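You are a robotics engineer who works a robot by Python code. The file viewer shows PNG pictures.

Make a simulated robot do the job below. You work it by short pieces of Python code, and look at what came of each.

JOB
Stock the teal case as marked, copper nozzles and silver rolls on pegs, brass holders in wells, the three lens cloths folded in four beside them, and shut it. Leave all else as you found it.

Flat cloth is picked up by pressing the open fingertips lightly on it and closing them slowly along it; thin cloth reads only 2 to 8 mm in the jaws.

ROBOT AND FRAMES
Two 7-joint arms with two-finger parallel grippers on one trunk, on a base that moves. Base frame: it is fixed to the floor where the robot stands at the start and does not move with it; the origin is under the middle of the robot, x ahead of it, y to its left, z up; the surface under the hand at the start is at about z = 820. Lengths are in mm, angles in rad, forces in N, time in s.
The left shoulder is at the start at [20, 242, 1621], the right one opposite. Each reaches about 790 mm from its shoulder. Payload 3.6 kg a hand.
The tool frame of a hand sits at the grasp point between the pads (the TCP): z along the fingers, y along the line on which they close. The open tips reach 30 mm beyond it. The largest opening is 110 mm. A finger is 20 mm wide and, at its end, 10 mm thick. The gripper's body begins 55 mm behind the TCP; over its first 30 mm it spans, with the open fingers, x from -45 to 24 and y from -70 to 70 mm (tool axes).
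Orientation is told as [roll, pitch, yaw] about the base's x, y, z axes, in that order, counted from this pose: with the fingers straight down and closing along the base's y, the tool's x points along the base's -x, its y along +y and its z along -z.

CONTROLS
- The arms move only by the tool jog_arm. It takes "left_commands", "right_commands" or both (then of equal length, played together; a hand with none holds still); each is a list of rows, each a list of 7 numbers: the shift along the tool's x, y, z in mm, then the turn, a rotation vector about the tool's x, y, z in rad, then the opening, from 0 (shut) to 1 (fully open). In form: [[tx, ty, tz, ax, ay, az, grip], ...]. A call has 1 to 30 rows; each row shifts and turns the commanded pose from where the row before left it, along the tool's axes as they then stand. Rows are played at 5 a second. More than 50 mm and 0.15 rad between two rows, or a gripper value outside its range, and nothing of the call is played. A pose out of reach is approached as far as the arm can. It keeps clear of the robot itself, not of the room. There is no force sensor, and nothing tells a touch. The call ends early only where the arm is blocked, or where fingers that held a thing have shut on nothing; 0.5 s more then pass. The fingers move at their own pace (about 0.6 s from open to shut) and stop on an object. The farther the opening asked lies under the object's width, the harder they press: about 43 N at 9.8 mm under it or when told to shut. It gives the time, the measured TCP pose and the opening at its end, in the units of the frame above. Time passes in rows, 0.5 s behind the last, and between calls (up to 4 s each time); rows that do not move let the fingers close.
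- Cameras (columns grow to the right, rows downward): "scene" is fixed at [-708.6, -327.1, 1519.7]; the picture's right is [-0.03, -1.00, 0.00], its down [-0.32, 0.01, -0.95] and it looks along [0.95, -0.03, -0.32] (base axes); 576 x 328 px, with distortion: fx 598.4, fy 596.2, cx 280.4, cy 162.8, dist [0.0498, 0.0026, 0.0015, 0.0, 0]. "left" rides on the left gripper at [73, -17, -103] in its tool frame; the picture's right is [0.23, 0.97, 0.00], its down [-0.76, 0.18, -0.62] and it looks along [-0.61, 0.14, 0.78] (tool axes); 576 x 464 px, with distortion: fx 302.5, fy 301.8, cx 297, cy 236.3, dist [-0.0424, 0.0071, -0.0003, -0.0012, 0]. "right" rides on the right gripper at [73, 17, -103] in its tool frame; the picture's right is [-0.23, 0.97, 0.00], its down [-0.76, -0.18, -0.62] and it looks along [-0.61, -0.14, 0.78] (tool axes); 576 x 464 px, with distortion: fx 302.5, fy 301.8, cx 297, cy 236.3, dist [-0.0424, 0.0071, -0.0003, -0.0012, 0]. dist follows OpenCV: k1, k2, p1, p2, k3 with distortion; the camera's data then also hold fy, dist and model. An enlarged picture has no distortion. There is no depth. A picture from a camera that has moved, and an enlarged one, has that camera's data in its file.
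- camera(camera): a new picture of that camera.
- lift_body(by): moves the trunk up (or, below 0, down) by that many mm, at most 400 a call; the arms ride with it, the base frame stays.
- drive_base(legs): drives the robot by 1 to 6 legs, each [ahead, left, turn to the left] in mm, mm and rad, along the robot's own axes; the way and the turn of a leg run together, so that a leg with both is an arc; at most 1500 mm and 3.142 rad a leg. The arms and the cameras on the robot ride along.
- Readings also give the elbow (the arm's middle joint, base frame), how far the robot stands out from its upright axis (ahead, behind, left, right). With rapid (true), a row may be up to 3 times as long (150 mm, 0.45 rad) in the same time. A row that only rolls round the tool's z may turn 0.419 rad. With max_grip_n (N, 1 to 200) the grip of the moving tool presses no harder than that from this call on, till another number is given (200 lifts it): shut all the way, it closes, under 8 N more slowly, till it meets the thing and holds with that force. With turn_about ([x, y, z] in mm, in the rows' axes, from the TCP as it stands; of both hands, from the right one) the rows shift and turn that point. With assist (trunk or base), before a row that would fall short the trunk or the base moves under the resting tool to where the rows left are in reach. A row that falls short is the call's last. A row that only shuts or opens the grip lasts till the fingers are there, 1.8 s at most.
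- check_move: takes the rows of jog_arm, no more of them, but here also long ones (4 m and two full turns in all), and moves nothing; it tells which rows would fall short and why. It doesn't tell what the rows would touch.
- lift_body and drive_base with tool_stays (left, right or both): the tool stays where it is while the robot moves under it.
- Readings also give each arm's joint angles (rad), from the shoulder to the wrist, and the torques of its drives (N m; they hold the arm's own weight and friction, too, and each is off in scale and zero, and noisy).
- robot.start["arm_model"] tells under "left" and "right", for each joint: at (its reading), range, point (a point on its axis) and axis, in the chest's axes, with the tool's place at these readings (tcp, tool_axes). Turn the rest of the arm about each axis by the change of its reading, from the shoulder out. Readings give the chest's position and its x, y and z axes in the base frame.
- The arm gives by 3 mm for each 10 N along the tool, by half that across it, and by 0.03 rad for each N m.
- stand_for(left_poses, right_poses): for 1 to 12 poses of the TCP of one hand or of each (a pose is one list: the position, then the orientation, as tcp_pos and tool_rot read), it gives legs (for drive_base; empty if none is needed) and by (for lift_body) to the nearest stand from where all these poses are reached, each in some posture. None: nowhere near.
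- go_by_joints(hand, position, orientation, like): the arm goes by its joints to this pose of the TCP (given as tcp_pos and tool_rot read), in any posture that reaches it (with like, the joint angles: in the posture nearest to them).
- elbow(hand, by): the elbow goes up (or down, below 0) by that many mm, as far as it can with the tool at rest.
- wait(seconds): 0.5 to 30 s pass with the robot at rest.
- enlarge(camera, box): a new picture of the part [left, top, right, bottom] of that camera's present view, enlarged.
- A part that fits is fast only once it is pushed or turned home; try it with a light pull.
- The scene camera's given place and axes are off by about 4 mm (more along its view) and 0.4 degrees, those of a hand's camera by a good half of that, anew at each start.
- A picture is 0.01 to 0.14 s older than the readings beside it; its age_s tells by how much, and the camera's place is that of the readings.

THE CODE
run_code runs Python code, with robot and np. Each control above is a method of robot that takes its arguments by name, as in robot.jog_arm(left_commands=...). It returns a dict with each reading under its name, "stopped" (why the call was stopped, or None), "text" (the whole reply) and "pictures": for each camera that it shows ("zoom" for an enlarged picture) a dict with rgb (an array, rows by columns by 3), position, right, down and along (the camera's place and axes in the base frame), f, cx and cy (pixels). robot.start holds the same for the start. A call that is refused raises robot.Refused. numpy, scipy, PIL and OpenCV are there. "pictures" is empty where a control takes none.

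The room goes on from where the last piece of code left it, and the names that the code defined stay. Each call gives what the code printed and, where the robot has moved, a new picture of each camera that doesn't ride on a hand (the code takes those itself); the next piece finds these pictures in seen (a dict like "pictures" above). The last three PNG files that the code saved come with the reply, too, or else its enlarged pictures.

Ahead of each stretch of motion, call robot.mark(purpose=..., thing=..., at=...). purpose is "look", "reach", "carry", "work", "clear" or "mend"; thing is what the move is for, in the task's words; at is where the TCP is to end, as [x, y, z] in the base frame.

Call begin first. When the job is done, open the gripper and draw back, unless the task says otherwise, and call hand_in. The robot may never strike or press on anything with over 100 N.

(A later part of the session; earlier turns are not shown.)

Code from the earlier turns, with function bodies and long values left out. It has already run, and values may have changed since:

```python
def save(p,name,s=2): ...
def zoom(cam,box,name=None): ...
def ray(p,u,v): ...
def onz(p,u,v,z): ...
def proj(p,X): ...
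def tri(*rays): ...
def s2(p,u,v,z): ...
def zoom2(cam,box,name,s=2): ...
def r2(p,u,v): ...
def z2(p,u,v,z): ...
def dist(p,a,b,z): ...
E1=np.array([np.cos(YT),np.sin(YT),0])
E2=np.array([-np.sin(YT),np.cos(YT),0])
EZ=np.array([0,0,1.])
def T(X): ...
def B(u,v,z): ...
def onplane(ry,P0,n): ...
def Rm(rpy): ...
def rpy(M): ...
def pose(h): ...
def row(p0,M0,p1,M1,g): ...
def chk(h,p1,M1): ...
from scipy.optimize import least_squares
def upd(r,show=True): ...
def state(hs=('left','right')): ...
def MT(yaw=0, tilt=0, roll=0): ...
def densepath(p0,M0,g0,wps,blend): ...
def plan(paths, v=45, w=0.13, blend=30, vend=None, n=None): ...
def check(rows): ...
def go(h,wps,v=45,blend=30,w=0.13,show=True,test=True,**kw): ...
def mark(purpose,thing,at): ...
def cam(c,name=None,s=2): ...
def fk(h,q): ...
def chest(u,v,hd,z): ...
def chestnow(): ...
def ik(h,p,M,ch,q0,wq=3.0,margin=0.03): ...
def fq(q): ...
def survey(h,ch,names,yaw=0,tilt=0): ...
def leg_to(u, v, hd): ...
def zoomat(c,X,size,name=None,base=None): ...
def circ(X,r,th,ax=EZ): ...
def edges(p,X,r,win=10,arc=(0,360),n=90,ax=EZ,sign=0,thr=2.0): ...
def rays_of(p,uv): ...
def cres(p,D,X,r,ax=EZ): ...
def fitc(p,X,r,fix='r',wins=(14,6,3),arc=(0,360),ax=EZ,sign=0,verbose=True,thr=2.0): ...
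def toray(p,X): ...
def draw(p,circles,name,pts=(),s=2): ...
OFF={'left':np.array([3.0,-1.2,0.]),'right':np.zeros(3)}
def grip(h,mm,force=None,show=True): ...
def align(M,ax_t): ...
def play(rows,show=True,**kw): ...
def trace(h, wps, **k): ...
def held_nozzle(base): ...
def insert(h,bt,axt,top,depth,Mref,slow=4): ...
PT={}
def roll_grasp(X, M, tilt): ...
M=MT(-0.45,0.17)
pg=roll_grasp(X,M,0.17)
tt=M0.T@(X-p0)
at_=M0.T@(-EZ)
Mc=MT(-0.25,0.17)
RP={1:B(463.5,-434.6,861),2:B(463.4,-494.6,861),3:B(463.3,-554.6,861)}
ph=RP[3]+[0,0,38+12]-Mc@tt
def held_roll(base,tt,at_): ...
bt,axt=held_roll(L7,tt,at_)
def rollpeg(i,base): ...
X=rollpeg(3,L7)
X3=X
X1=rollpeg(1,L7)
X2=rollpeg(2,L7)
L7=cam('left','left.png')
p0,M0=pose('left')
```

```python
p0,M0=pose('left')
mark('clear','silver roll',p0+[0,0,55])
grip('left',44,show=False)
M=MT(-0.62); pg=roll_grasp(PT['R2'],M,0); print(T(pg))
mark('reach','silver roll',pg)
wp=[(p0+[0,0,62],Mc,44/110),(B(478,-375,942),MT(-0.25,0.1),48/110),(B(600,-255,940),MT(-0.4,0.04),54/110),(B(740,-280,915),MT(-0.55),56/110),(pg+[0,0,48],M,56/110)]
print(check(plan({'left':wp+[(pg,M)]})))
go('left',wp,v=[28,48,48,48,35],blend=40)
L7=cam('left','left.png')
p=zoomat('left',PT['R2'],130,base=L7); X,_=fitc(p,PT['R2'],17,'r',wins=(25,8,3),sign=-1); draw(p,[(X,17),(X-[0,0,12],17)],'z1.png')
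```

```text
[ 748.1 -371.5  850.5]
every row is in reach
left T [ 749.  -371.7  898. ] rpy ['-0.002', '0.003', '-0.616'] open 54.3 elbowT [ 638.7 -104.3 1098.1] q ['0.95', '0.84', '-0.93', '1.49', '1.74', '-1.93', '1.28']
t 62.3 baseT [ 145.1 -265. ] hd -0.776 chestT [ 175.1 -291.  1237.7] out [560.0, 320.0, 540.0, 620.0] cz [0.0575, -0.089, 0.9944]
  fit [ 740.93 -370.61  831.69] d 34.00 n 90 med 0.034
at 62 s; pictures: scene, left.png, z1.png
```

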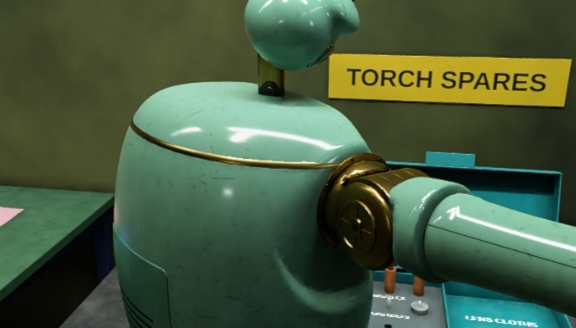

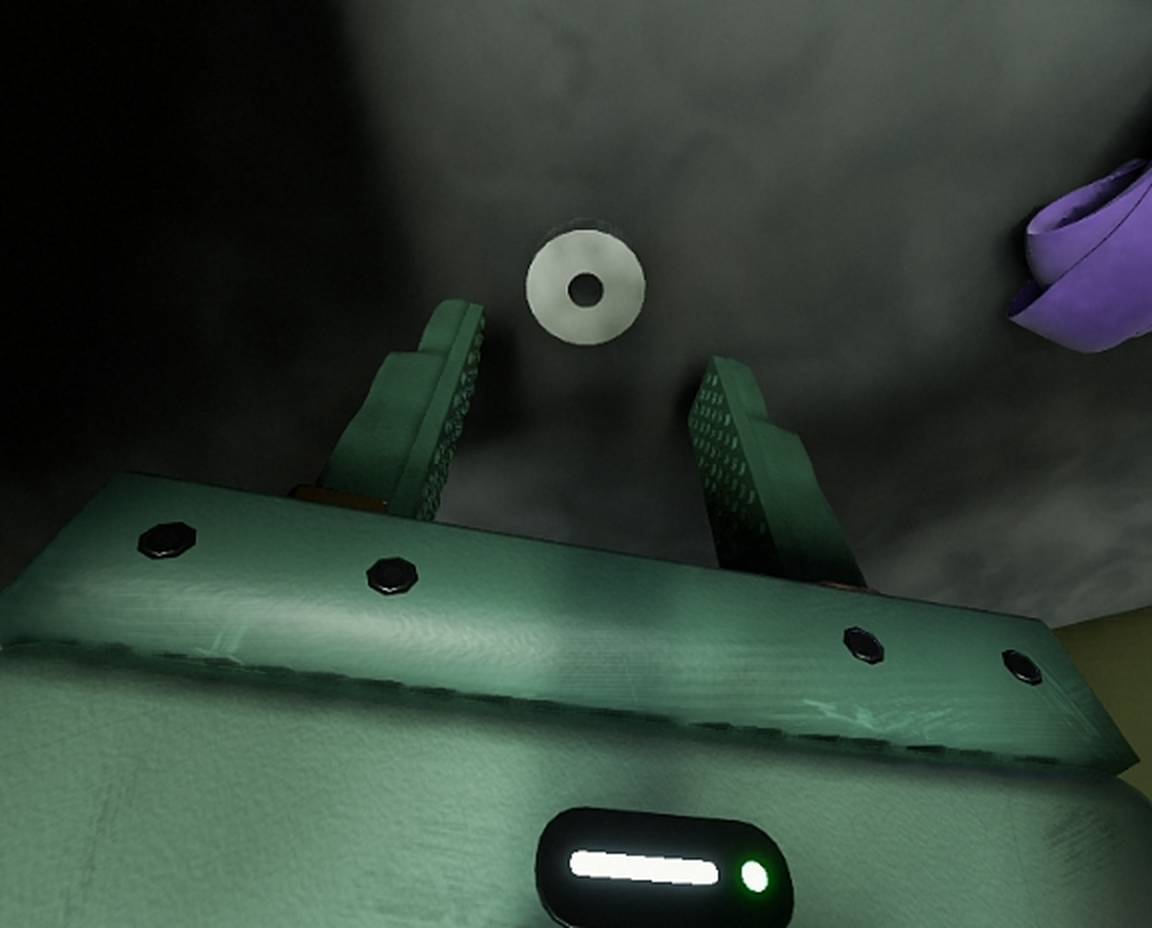

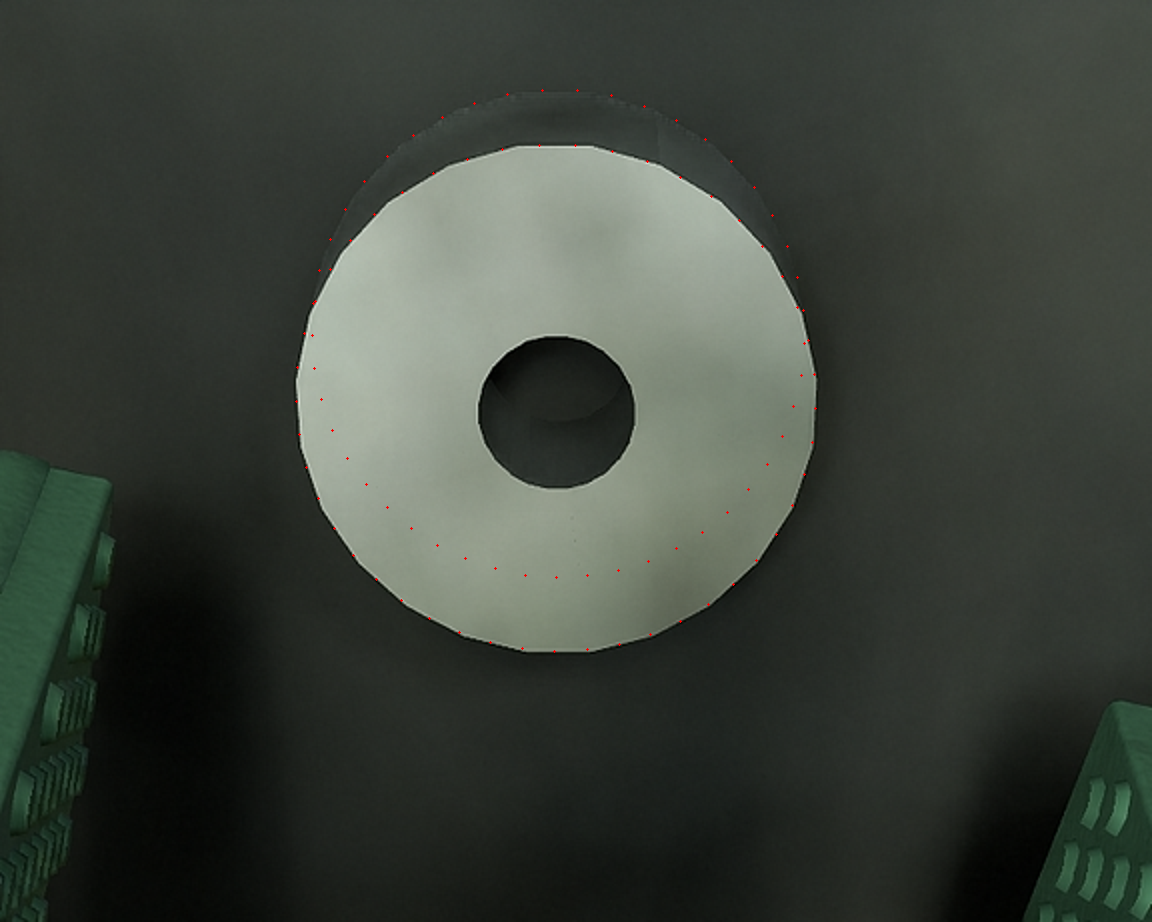

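```python
pg=roll_grasp(X,M,0)
go('left',[(pg+[0,0,12],M,52/110),(pg,M,50/110)],v=[22,10],blend=3,show=False)
p0,M0=pose('left'); tt=M0.T@(X-p0); at_=M0.T@(-EZ)
grip('left',0,20)
Mc=MT(-0.25); RP={1:B(463.3,-434.0,860.5),2:B(463.2,-493.8,860.5)}
ph=RP[2]+[0,0,54+12]-Mc@tt
mark('carry','silver roll',ph-[0,0,76])
go('left',[(pg+[0,0,45],M),(B(738,-280,925),MT(-0.55)),(B(600,-255,946),MT(-0.4)),(B(478,-365,946),Mc),(ph,Mc)],v=[28,45,48,48,45],blend=35)
L7=cam('left','left.png')
bt,axt=held_roll(L7,tt,at_)
X1=rollpeg(1,L7); X2=rollpeg(2,L7); print(np.linalg.norm(X1-X2))
Xn=B(463.2,-553.7,851); p=zoomat('left',Xn,140,base=L7); fitc(p,Xn,17,'r',wins=(14,5,3),sign=-1)
```

```text
left opening 32.9
left T [ 466.6 -494.6  945.5] rpy ['0.007', '0.000', '-0.248'] open 32.9 elbowT [ 608.  -248.4 1084. ] q ['1.12', '0.39', '-1.27', '1.93', '1.92', '-2.27', '2.75']
t 68.3 baseT [ 145.1 -265. ] hd -0.776 chestT [ 175.5 -291.1 1237. ] out [450.0, 320.0, 400.0, 620.0] cz [0.0578, -0.0895, 0.9943]
  fit [ 463.38 -494.63  925.38] d 10.26 n 83 med 0.017
  roll top [ 463.6 -494.6  925. ] axis [  -3.2   -3.7 1000. ] moved in hand [ 0.1  0.4 -0.1] med 0.032
  fit [ 463.28 -433.66  860.5 ] d 5.00 n 90 med 0.011
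  fit [ 463.52 -433.46  859.86] d 5.02 n 90 med 0.011
  fit [ 463.28 -493.85  860.5 ] d 5.01 n 90 med 0.013
  fit [ 463.37 -493.85  860.27] d 5.02 n 90 med 0.013
60.182861375827926
  fit [ 462.29 -554.52  852.28] d 34.00 n 90 med 0.044
at 68 s; pictures: scene, left.png, z2.png, z1.png
```

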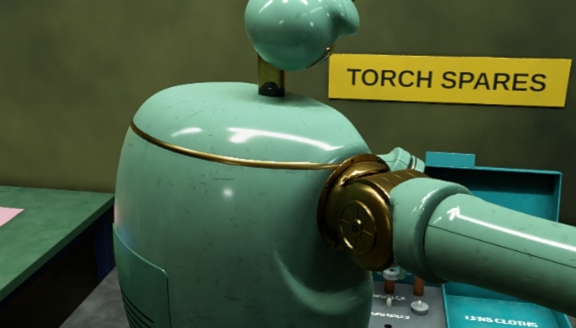

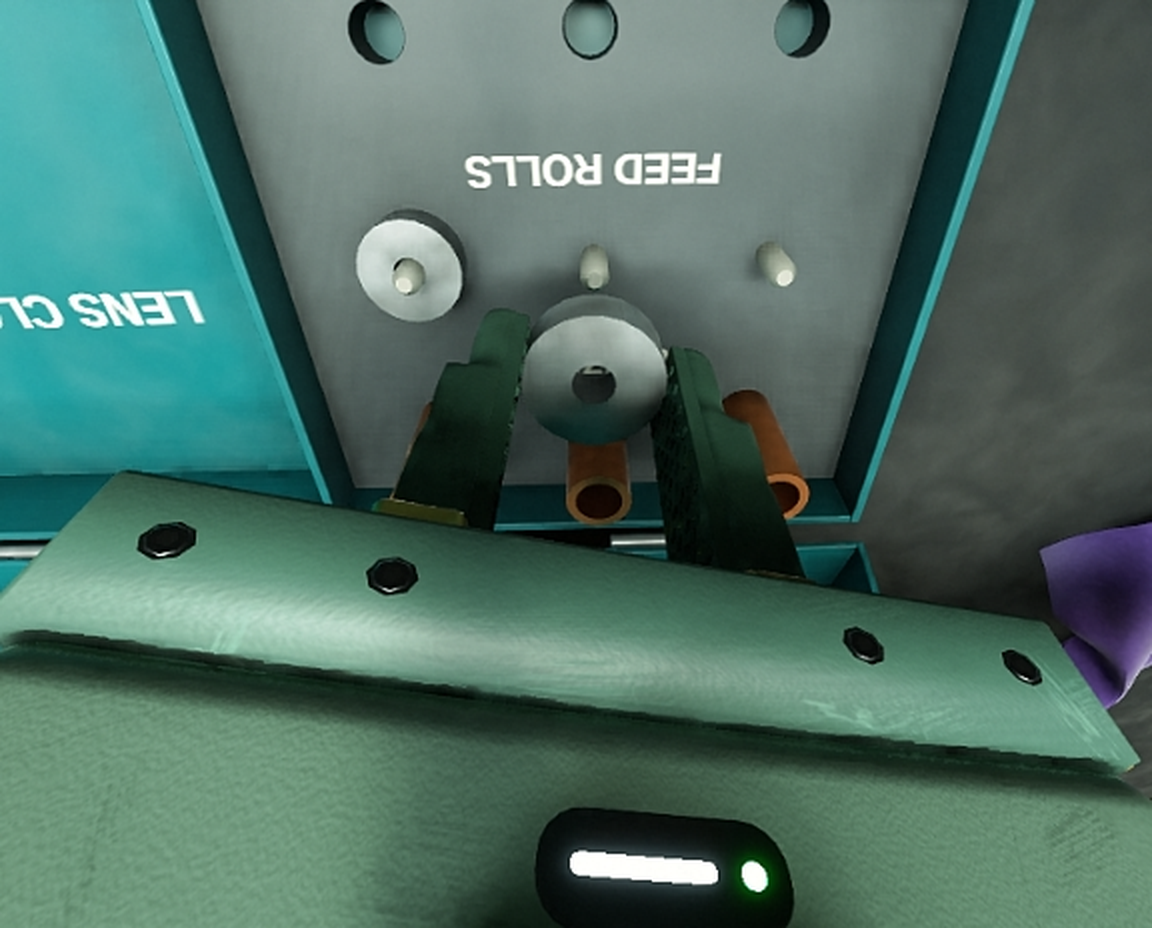

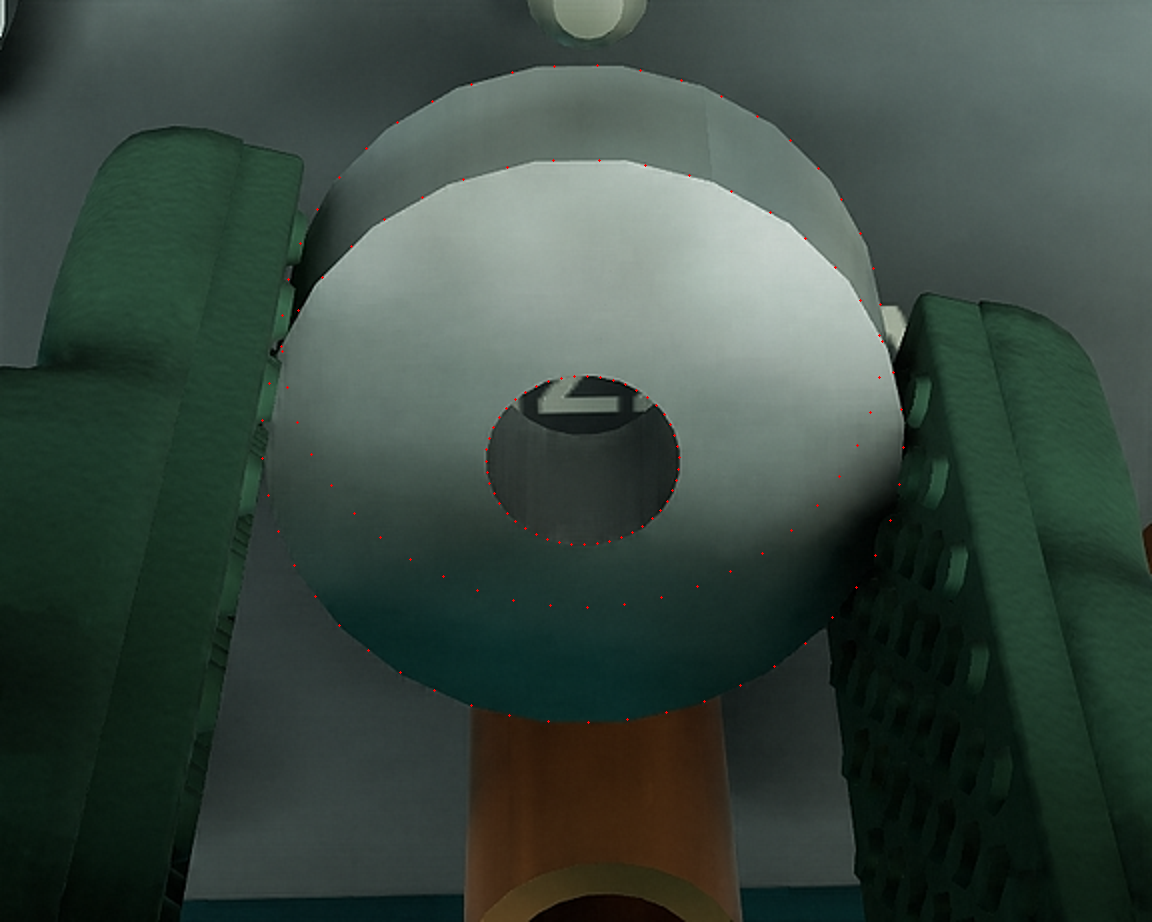

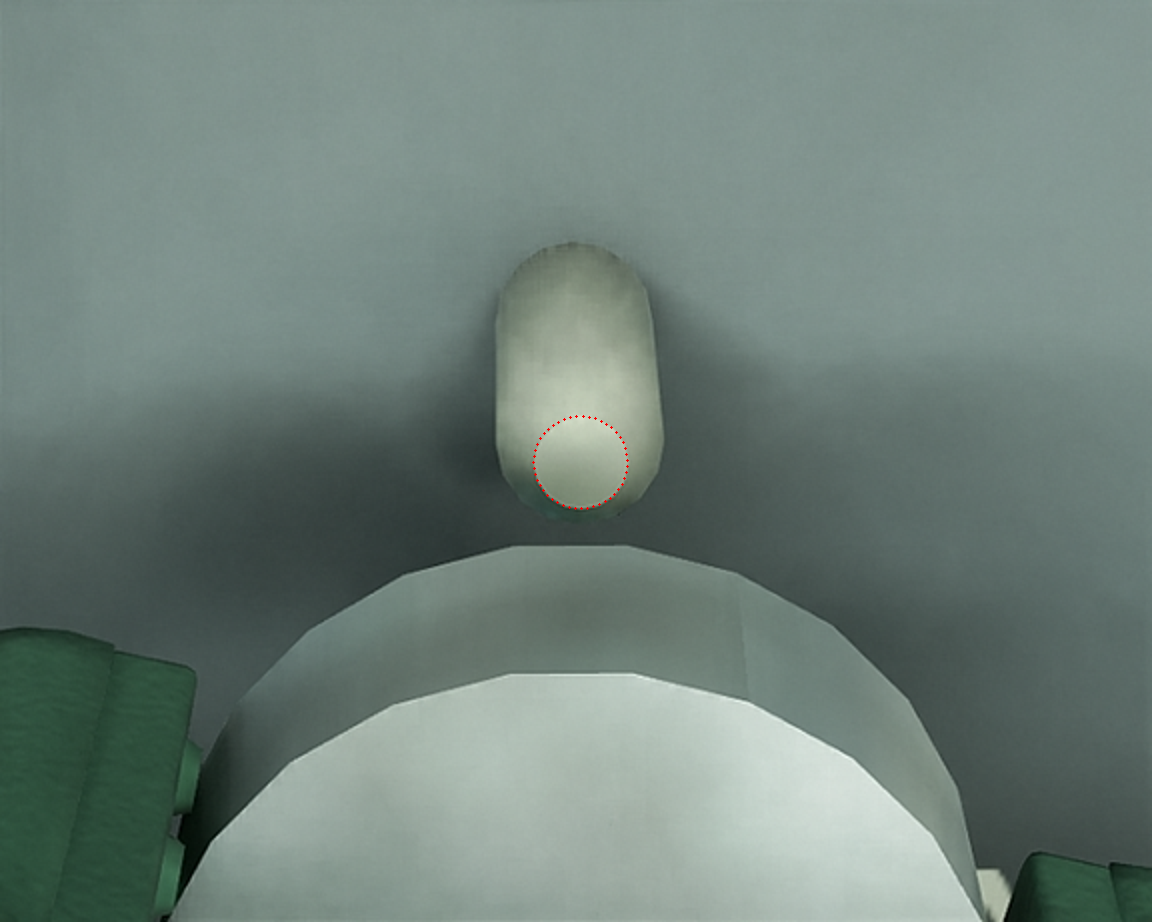

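```python
WL={}
for i,v in ((1,-433.7),(2,-493.8),(3,-553.8)):
    Xw=B(398.2,v,838.8); p=zoomat('left',Xw,96,base=L7); WL[i],rw=fitc(p,Xw,7.85,'z',wins=(10,4,3),arc=(-100,100),sign=1)
insert('left',bt,axt,B(463.25,-493.85,860.5),22.3,Mc)
p0,M0=pose('left'); L7=cam('left'); b2,_=held_roll(L7,bt-12*axt,axt)
zb=(p0+M0@b2)[2]; print('bottom z',zb)
if zb<841.5:
    mark('clear','silver roll',p0+[0,0,55])
    grip('left',44,show=False)
    M=MT(-0.2); pg=roll_grasp(PT['R1'],M,0)
    mark('reach','silver roll',pg)
    wp=[(p0+[0,0,62],Mc,44/110),(B(485,-370,940),Mc,48/110),(B(590,-235,935),MT(-0.25),54/110),(pg+[0,0,56],M,56/110)]
    go('left',wp,v=[28,48,48,48],blend=40)
    L7=cam('left','left.png')
    p=zoomat('left',PT['R1'],130,base=L7); X,_=fitc(p,PT['R1'],17,'r',wins=(25,8,3),sign=-1); draw(p,[(X,17),(X-[0,0,12],17)],'z1.png')
```

```text
fit [ 397.94 -433.93  838.8 ] d 15.40 n 85 med 0.030
  fit [ 397.74 -493.87  838.8 ] d 15.35 n 89 med 0.023
  fit [ 397.35 -554.17  838.8 ] d 15.71 n 88 med 0.030
left T [ 466.3 -493.5  872.3] rpy ['-0.004', '-0.002', '-0.246'] open 32.9 elbowT [ 579.8 -227.9 1034.1] q ['0.91', '0.37', '-1.24', '1.83', '1.63', '-2.15', '2.55']
t 70.5 baseT [ 145.1 -265. ] hd -0.776 chestT [ 175.2 -291.  1237.2] out [440.0, 320.0, 390.0, 620.0] cz [0.0575, -0.0892, 0.9944]
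part bottom [ 463.3 -493.9  839.8] aim [ 463.2 -493.9  838.2]
  fit [ 463.13 -493.79  851.68] d 10.26 n 59 med 0.013
  roll top [ 463.4 -493.8  851.3] axis [  -3.2    8.4 1000. ] moved in hand [-0.1  0.   0.5] med 0.027
bottom z 839.2797123321203
left T [684.3  -0.3 906.5] rpy ['0.003', '-0.002', '-0.196'] open 57.0 elbowT [ 543.8  102.1 1328.9] q ['0.52', '1.98', '-1.33', '1.99', '1.83', '-0.73', '0.81']
t 74.7 baseT [ 145.1 -265. ] hd -0.776 chestT [ 175.4 -290.9 1237.5] out [350.0, 320.0, 620.0, 620.0] cz [0.0576, -0.089, 0.9944]
  fit [681.62  -3.28 830.38] d 34.00 n 90 med 0.036
at 75 s; pictures: scene, z2.png, left.png, z1.png
```

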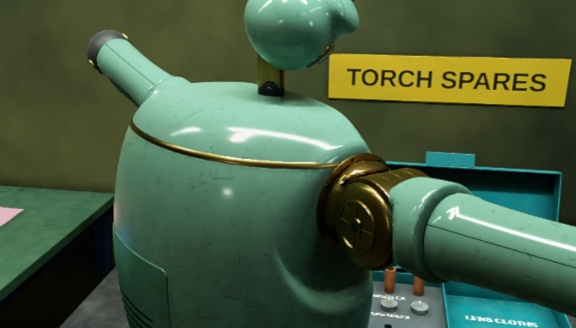

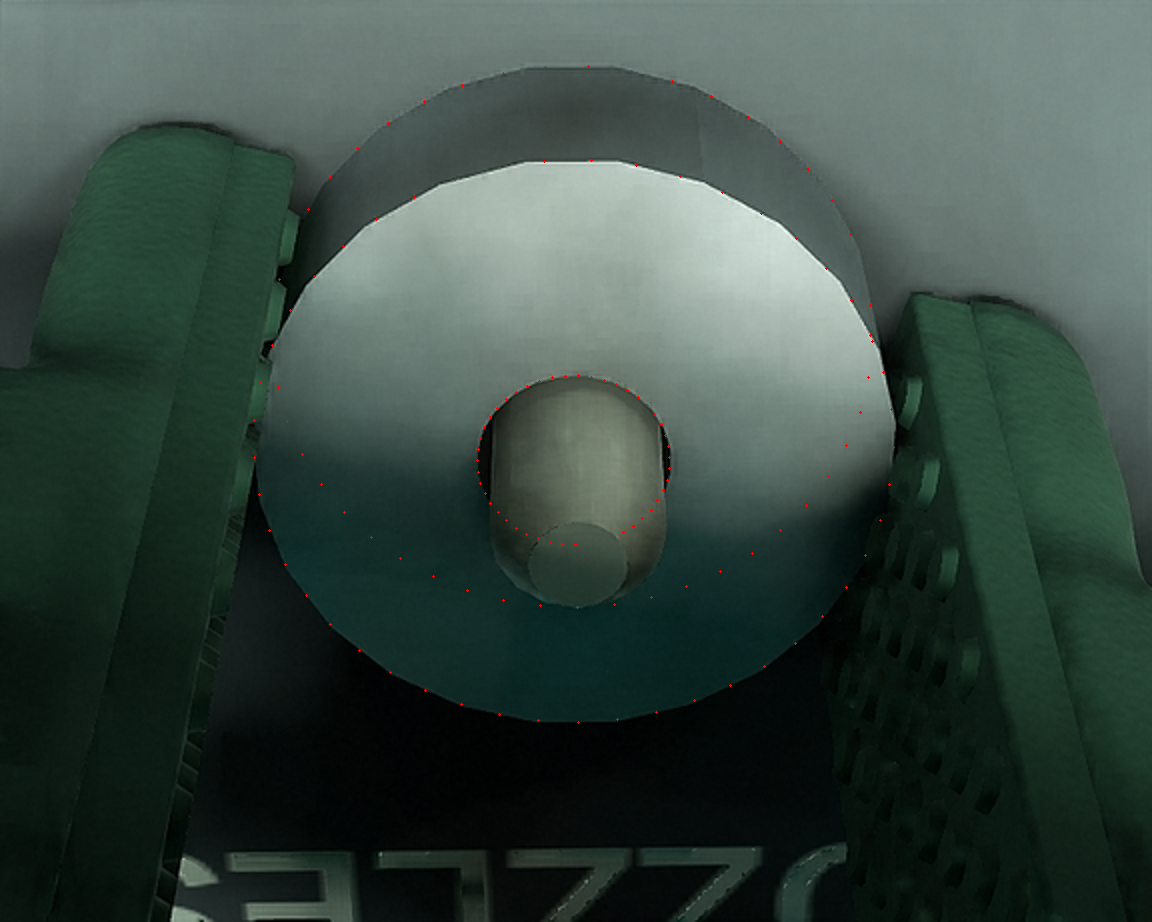

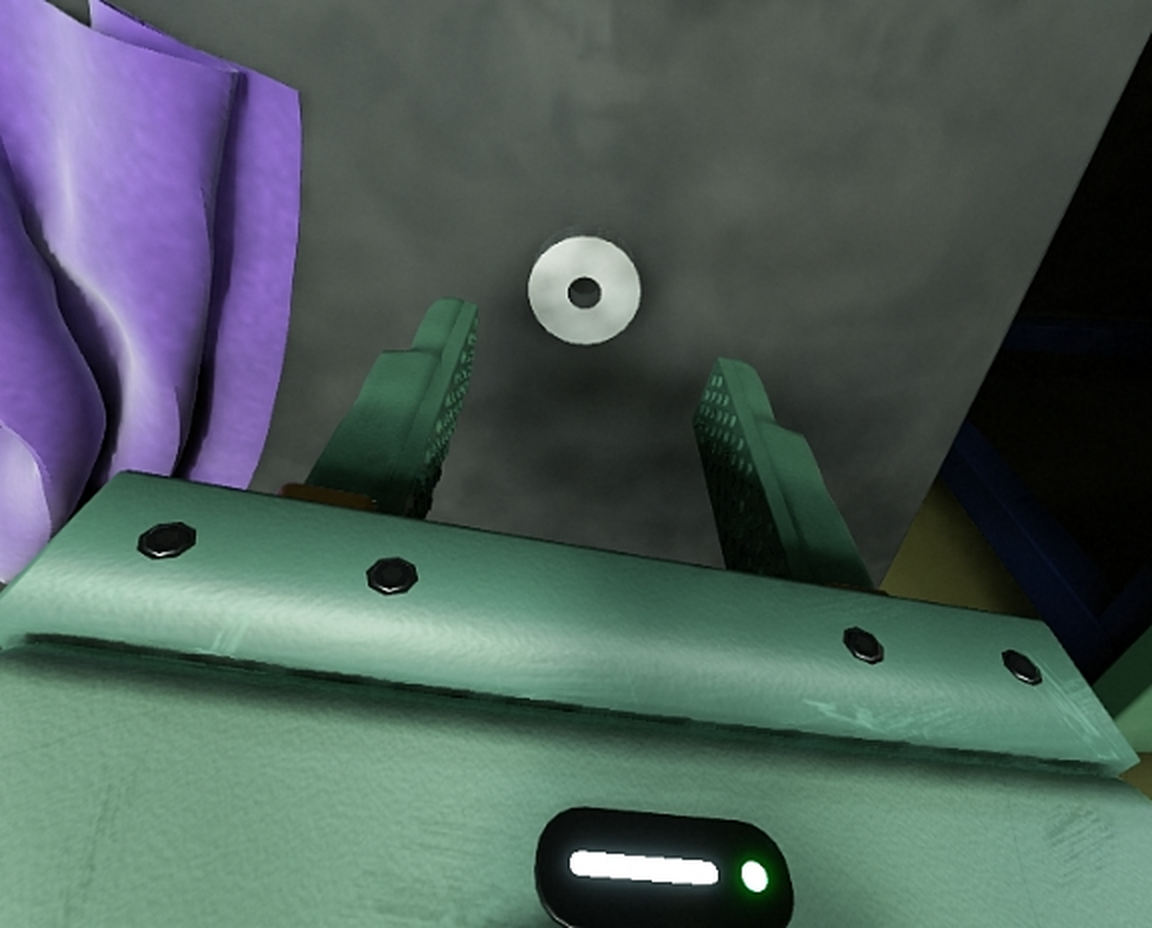

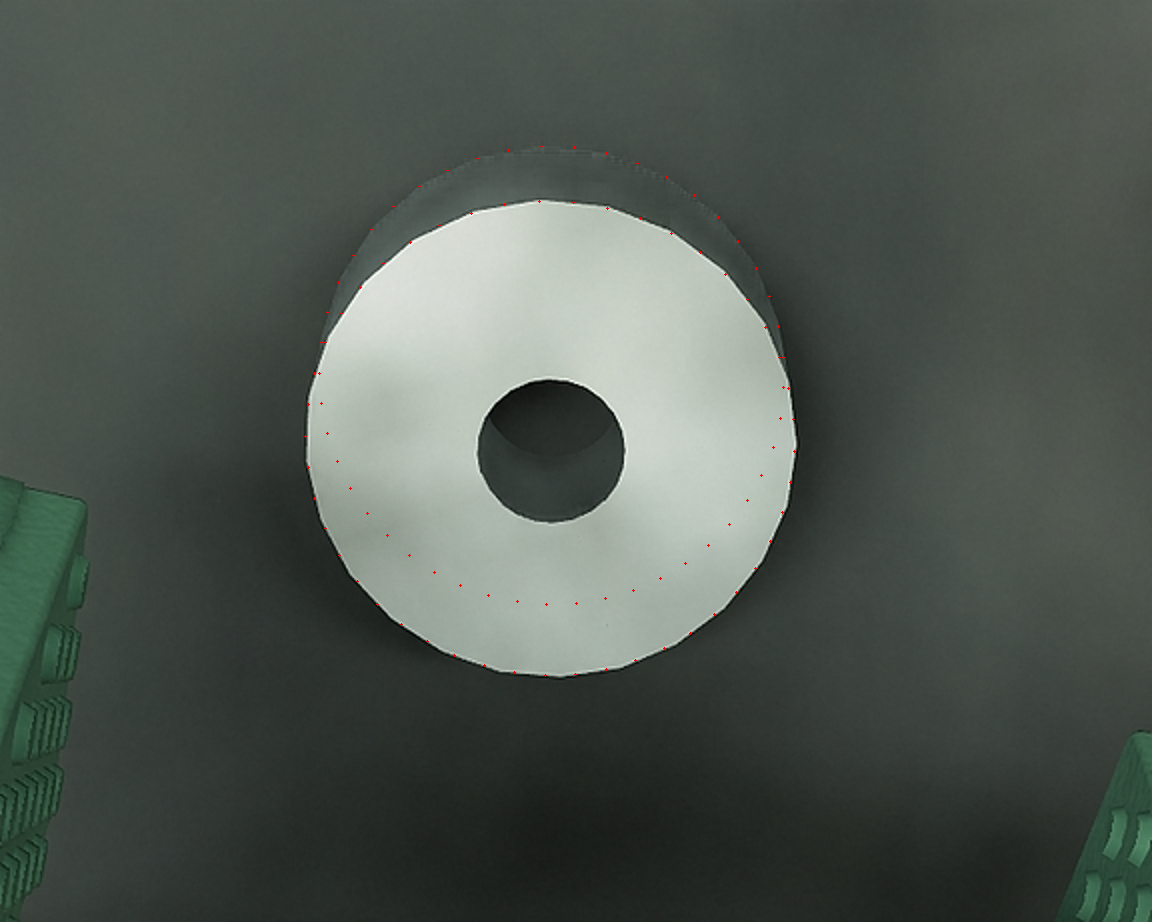

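```python
pg=roll_grasp(X+[0,0,0.4],M,0)
go('left',[(pg+[0,0,12],M,52/110),(pg,M,50/110)],v=[22,10],blend=3,show=False)
p0,M0=pose('left'); tt=M0.T@(X-p0); at_=M0.T@(-EZ)
grip('left',0,20)
Mc=MT(-0.25); RP={1:B(463.3,-433.7,860.5)}
ph=RP[1]+[0,0,54+12]-Mc@tt
mark('carry','silver roll',ph-[0,0,76])
go('left',[(pg+[0,0,65],M),(B(595,-235,946),Mc),(B(492,-355,946),Mc),(ph,Mc)],v=[30,48,48,45],blend=40)
L7=cam('left','left.png')
bt,axt=held_roll(L7,tt,at_)
X1=rollpeg(1,L7)
```

```text
left opening 32.2
left T [ 466.5 -434.9  944.3] rpy ['0.002', '0.003', '-0.244'] open 32.2 elbowT [ 623.7 -197.8 1081. ] q ['1.06', '0.55', '-1.27', '2.15', '1.93', '-2.27', '2.82']
t 80.9 baseT [ 145.1 -265. ] hd -0.776 chestT [ 175.4 -291.  1237.2] out [410.0, 320.0, 450.0, 620.0] cz [0.0577, -0.0891, 0.9944]
  fit [ 463.14 -434.94  924.21] d 10.26 n 79 med 0.016
  roll top [ 463.3 -434.9  923.9] axis [  -3.3    0.8 1000. ] moved in hand [ 0.5 -0.3  0.1] med 0.030
  fit [ 463.61 -433.93  860.5 ] d 5.02 n 83 med 0.016
  fit [ 463.54 -433.93  860.7 ] d 5.02 n 83 med 0.016
at 81 s; pictures: scene, left.png, z2.png, z1.png
```

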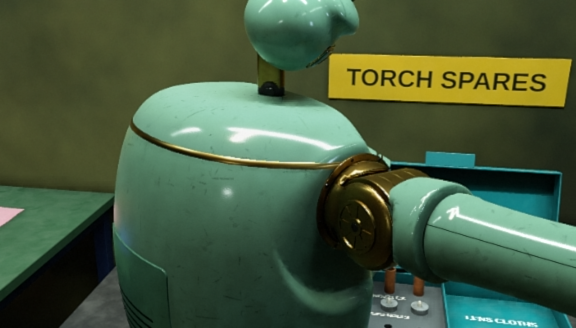

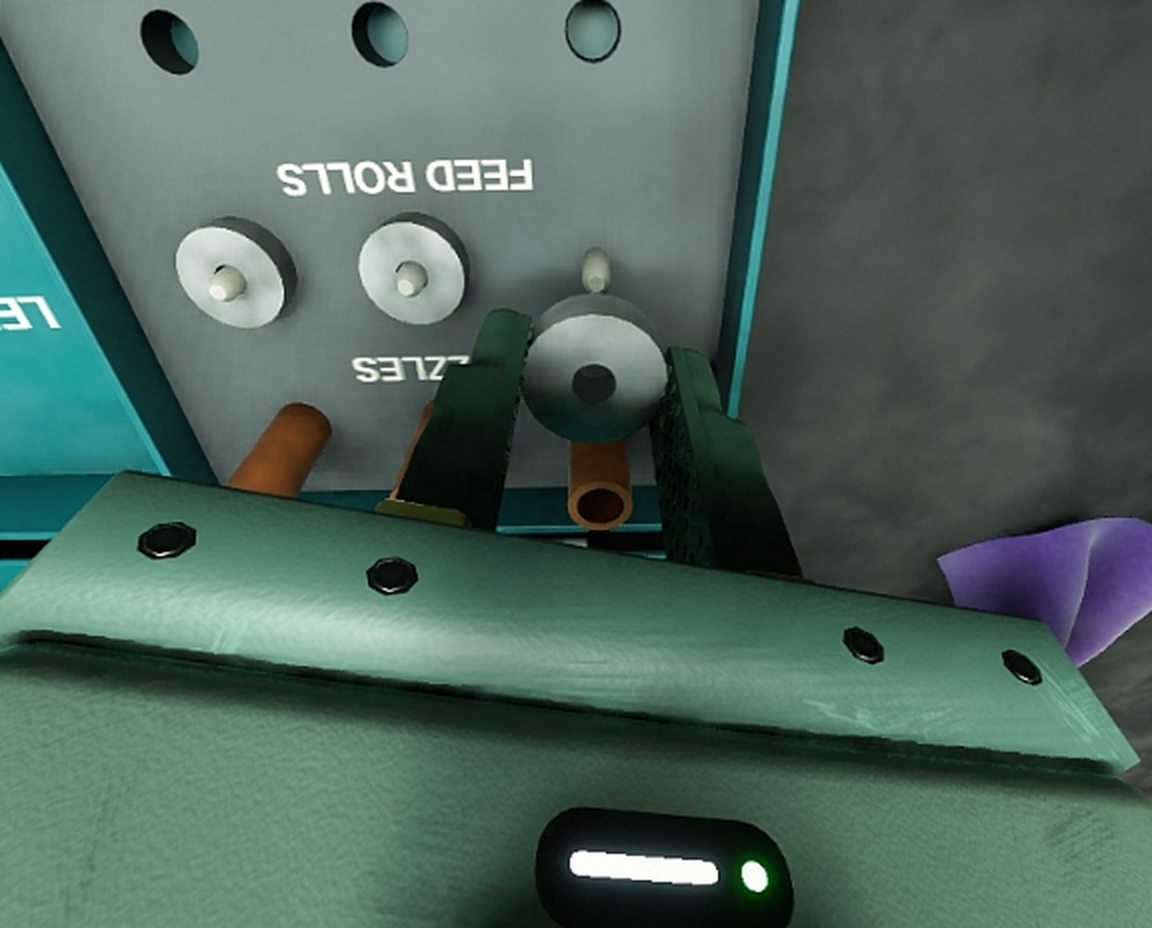

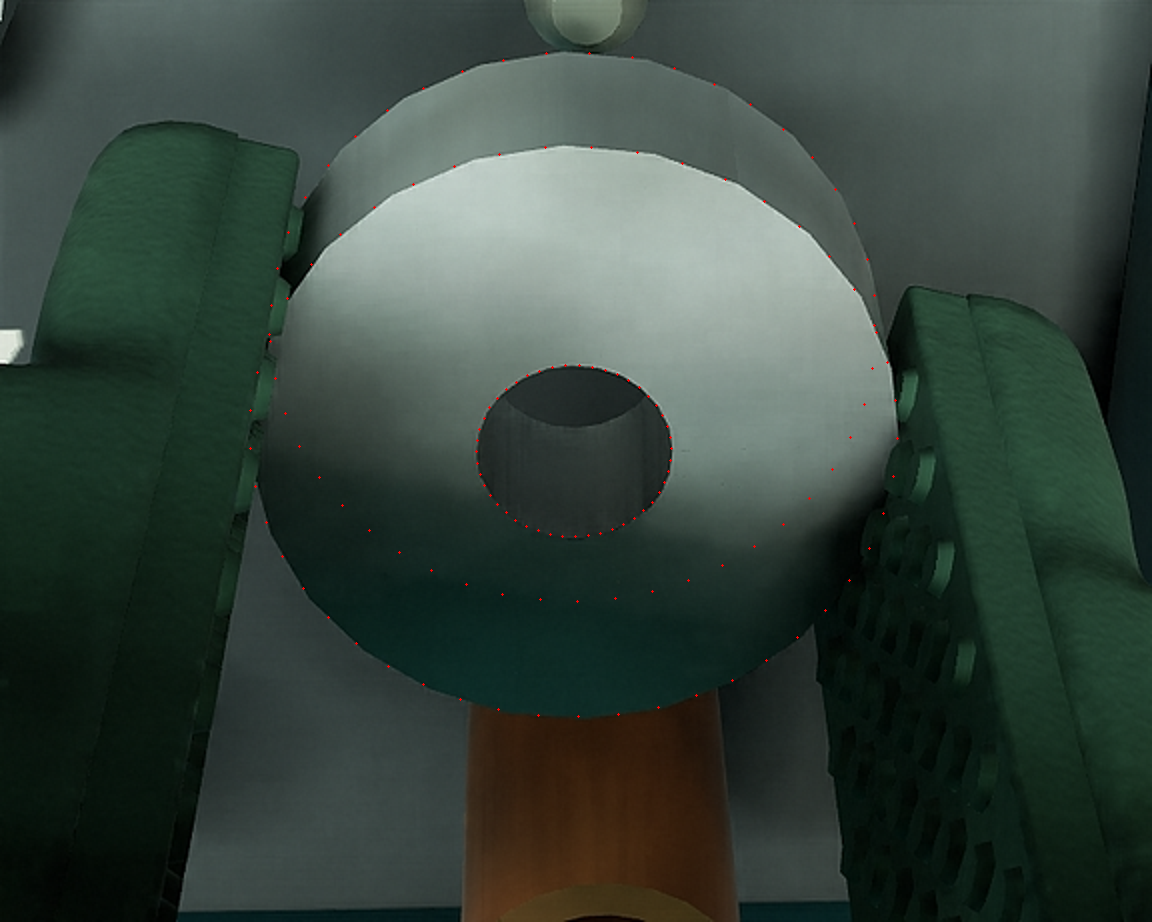

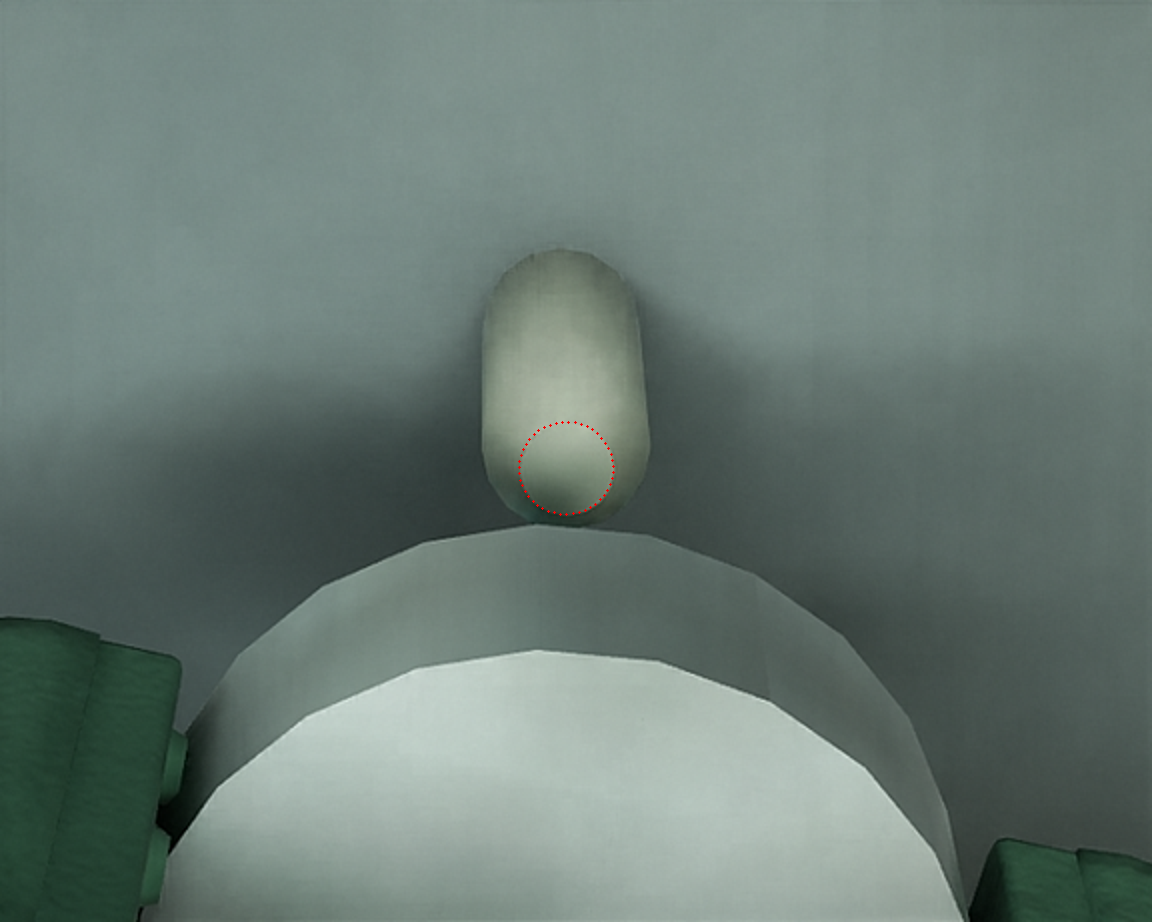

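```python
for i,v in ((1,-433.7),(2,-493.8),(3,-553.8)):
    Xw=B(398.0,v,839.3); p=zoomat('left',Xw,96,base=L7); WL[i],rw=fitc(p,Xw,7.8,'z',wins=(10,4,3),arc=(-100,100),sign=1)
insert('left',bt,axt,X1,22.0,Mc)
p0,M0=pose('left'); L7=cam('left'); b2,_=held_roll(L7,bt-12*axt,axt)
zb=(p0+M0@b2)[2]; print('bottom z',zb)
Mw=MT(-0.6)
print(check(plan({'left':[(p0+[0,0,60],Mc),(B(400,-434,935),Mw),(B(400,-434,875),Mw),(B(400,-434,935),Mw),(B(400,-554,935),Mw),(B(400,-554,875),Mw)]})))
if zb<841.5:
    mark('clear','silver roll',p0+[0,0,55])
    grip('left',44,show=False)
    M=MT(-0.15); pg=PT['H3']+[0,0,12]-M@OFF['left']
    mark('reach','brass holder',pg)
    wp=[(p0+[0,0,62],Mc,44/110),(B(495,-355,940),Mc,44/110),(B(600,-240,938),MT(-0.22),40/110),(pg+[0,0,52],M,36/110)]
    go('left',wp,v=[28,48,48,48],blend=40)
    L7=cam('left','left.png')
    p=zoomat('left',PT['H3']-[0,0,15],110,base=L7); X,r=fitc(p,PT['H3'],5.52,'z',wins=(25,8,3),sign=-1); draw(p,[(X,r),(X-[0,0,2],7.1),(X-[0,0,40],7.1)],'z1.png')
```

```text
fit [ 398.15 -433.92  839.3 ] d 15.29 n 90 med 0.030
  fit [ 397.82 -493.99  839.3 ] d 15.65 n 86 med 0.033
  fit [ 397.44 -554.68  839.3 ] d 15.92 n 90 med 0.048
left T [ 467.4 -433.4  872. ] rpy ['0.002', '0.003', '-0.253'] open 32.2 elbowT [ 593.9 -174.8 1032.1] q ['0.84', '0.53', '-1.24', '2.04', '1.64', '-2.16', '2.61']
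t 83.1 baseT [ 145.1 -265. ] hd -0.776 chestT [ 175.1 -291.1 1236.9] out [400.0, 320.0, 440.0, 620.0] cz [0.0576, -0.0892, 0.9943]
part bottom [ 464.2 -433.4  839.6] aim [ 463.6 -433.9  838.5]
  fit [ 463.77 -433.28  851.96] d 10.26 n 61 med 0.018
  roll top [ 464.2 -433.3  851.3] axis [  -4.7    1.9 1000. ] moved in hand [0.1 0.1 0.3] med 0.030
bottom z 839.2701076443429
every row is in reach
left T [ 825.1 -118.2  923.5] rpy ['0.001', '0.002', '-0.154'] open 35.2 elbowT [ 607.7   53.7 1196.1] q ['0.63', '1.46', '-0.80', '1.49', '1.94', '-1.54', '1.07']
t 87.0 baseT [ 145.1 -265. ] hd -0.776 chestT [ 175.5 -291.1 1236.8] out [430.0, 320.0, 640.0, 620.0] cz [0.058, -0.0894, 0.9943]
  fit [ 822.92 -121.26  860.  ] d 11.08 n 90 med 0.018
at 87 s; pictures: scene, z2.png, left.png, z1.png
```

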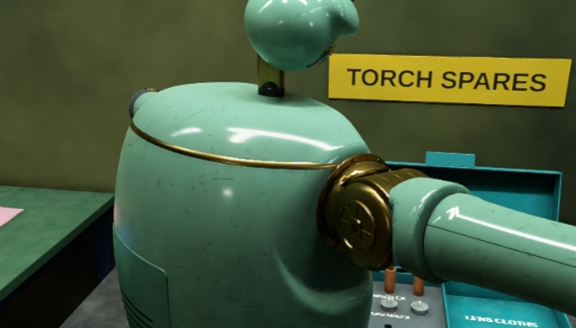

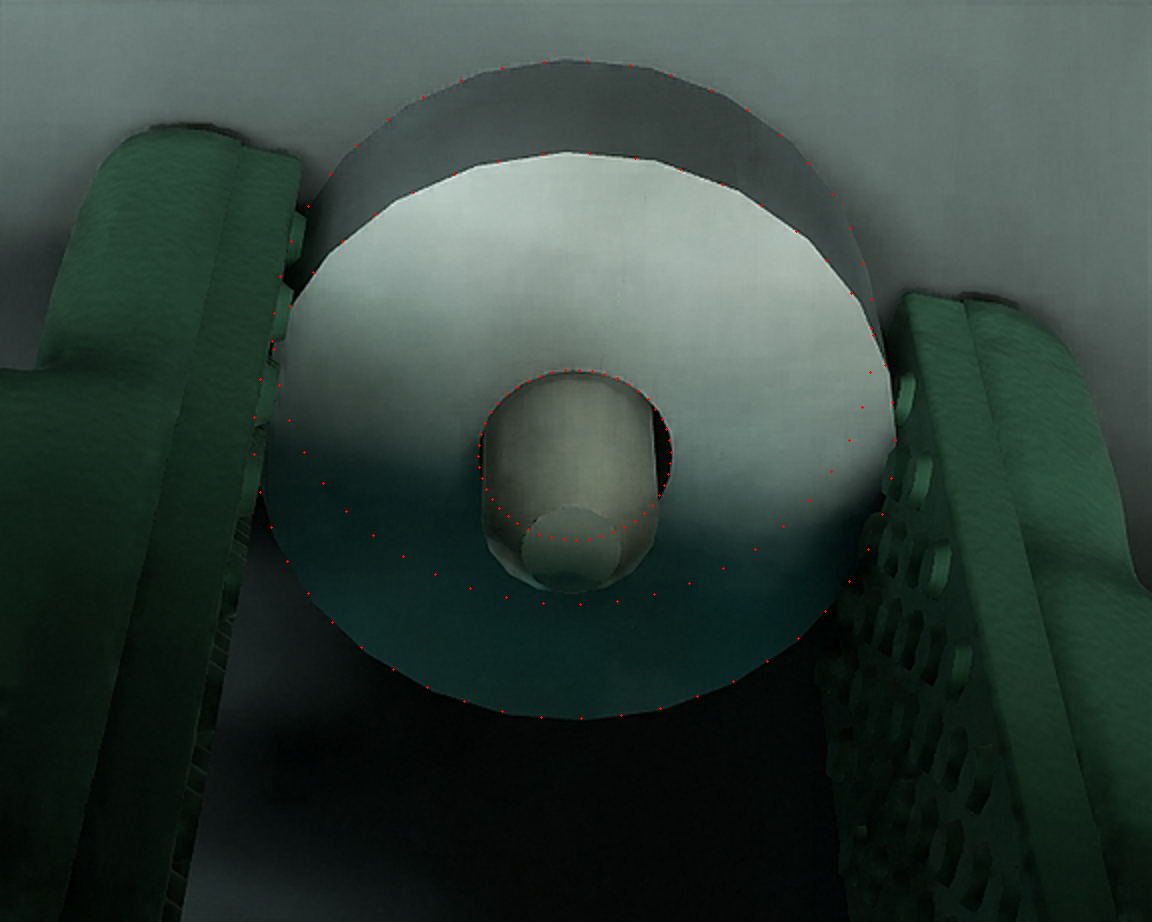

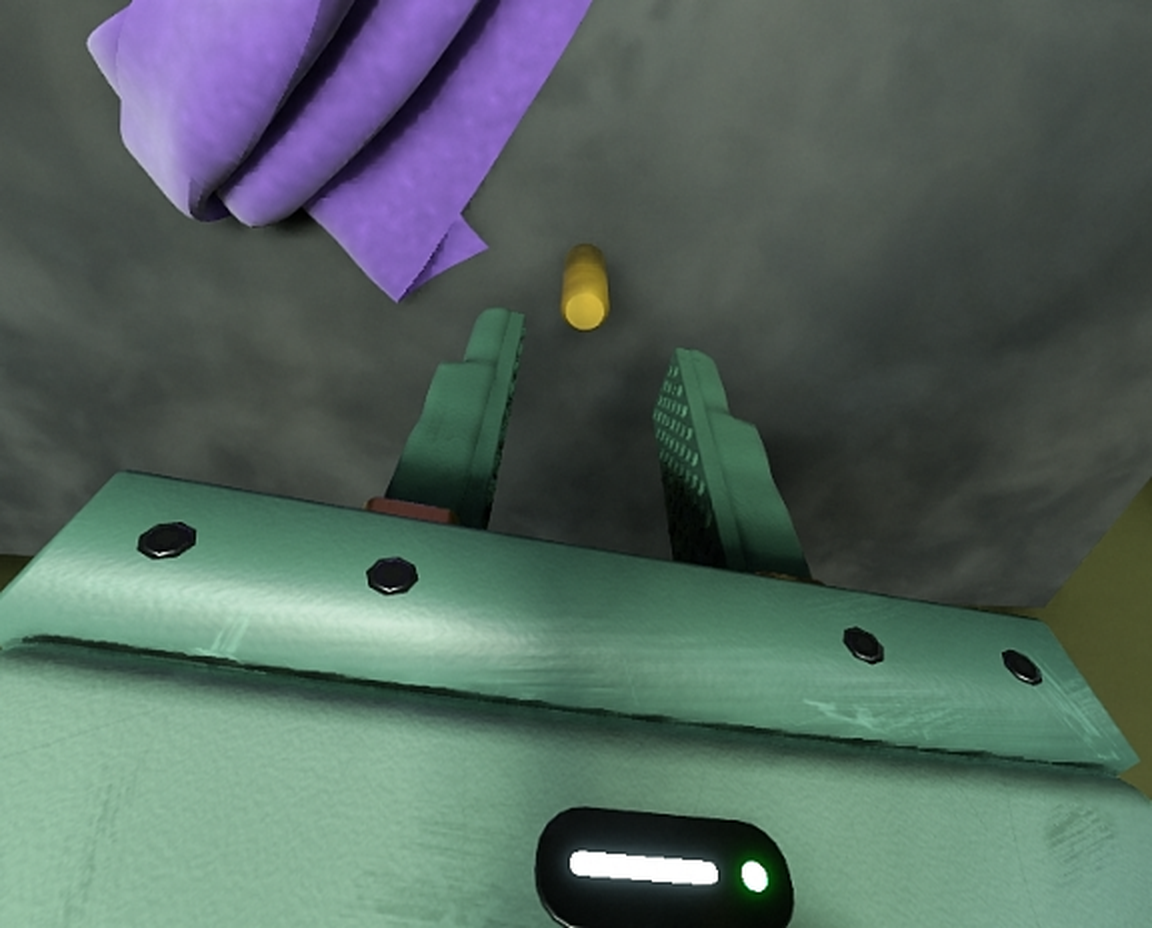

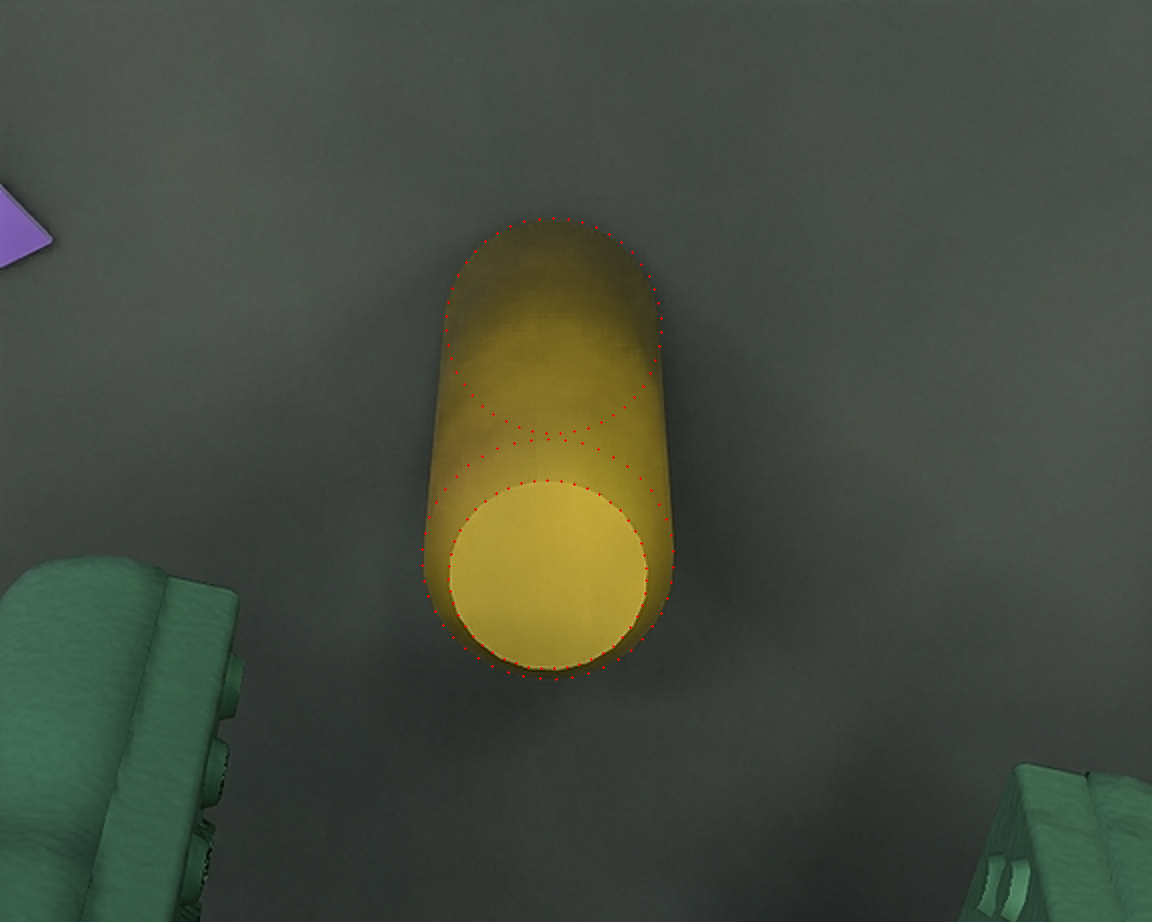

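```python
X,_=fitc(p,X,5.5,'r',wins=(4,3),sign=-1)
for dz in (38,39,40,41): fitc(p,X-[0,0,dz],7.1,'rz',wins=(4,3),arc=(105,235),thr=1.0)
pg=X+[0,0,12]-M@OFF['left']
go('left',[(pg+[0,0,15],M,32/110),(pg,M,30/110)],v=[22,12],blend=3,show=False)
p0,M0=pose('left'); tt=M0.T@(X-p0); at_=M0.T@(-EZ)
grip('left',0,20)
WL={1:B(398.0,-433.9,839.3),2:B(397.8,-493.9,839.3),3:B(397.6,-553.9,839.3)}
ph=WL[3]+[0,0,50+42]-Mw@tt
mark('carry','brass holder',ph-[0,0,66])
go('left',[(pg+[0,0,70],M),(B(600,-245,945),MT(-0.3)),(B(450,-380,945),MT(-0.55)),(ph,Mw)],v=[30,48,48,45],blend=50)
def held_holder(base,tt):
    p0,M0=pose('left'); Xt=p0+M0@tt; pn=zoomat('left',Xt+[0,0,-18],110,base=base)
    Xi,_=fitc(pn,Xt,5.5,'r',wins=(10,4,3),thr=1.0); Xb,_=fitc(pn,Xi-[0,0,39.5],7.1,'rz',wins=(8,4,3),arc=(100,210),thr=1.0)
    draw(pn,[(Xi,5.5),(Xb,7.1)],'z2.png')
    ax=M0.T@(Xb-Xi); ax/=np.linalg.norm(ax); b=M0.T@(Xi-p0)+42*ax; print('held bottom',b,'axis',ax*1000,'moved',M0.T@(Xi-p0)-tt); return b,ax
def well(i,base):
    p=zoomat('left',WL[i],96,base=base); X,r=fitc(p,WL[i],7.8,'z',wins=(12,4,3),sign=1); X2,_=fitc(p,X,7.8,'r',wins=(4,3),sign=1,verbose=False); draw(p,[(X,r)],'z1.png'); return X
L7=cam('left','left.png')
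bt,axt=held_holder(L7,tt)
W1=well(1,L7);W2=well(2,L7);W3=well(3,L7); print(np.linalg.norm(W1-W3),np.linalg.norm(W2-W3))
```

```text
fit [ 822.39 -121.28  861.23] d 11.00 n 90 med 0.018
  fit [ 822.03 -121.52  823.23] d 14.20 n 90 med 0.037
  fit [ 822.33 -121.5   822.23] d 14.20 n 90 med 0.038
  fit [ 822.64 -121.48  821.23] d 14.20 n 90 med 0.035
  fit [ 822.95 -121.46  820.23] d 14.20 n 90 med 0.031
left opening 12.9
left T [ 400.2 -554.9  944.6] rpy ['-0.002', '-0.002', '-0.604'] open 12.7 elbowT [ 551.4 -316.2 1071. ] q ['1.10', '0.10', '-1.27', '1.72', '1.88', '-2.34', '2.49']
t 94.0 baseT [ 145.1 -265. ] hd -0.776 chestT [ 175.4 -291.2 1237.3] out [440.0, 320.0, 310.0, 620.0] cz [0.0578, -0.0892, 0.9943]
  fit [ 397.25 -553.62  932.07] d 11.00 n 86 med 0.025
  fit [ 397.02 -553.9   892.57] d 14.20 n 89 med 0.025
held bottom [ 3.3 -0.9 54.5] axis [   2.8   -7.3 1000. ] moved [-0.7 -0.1 -0. ]
  fit [ 397.17 -432.38  839.3 ] d 15.19 n 77 med 0.029
  fit [ 396.95 -492.18  839.3 ] d 15.35 n 88 med 0.047
  fit [ 396.7  -552.15  839.3 ] d 15.39 n 89 med 0.030
119.76319614583569 59.96843143174512
at 94 s; pictures: scene, left.png, z2.png, z1.png
```

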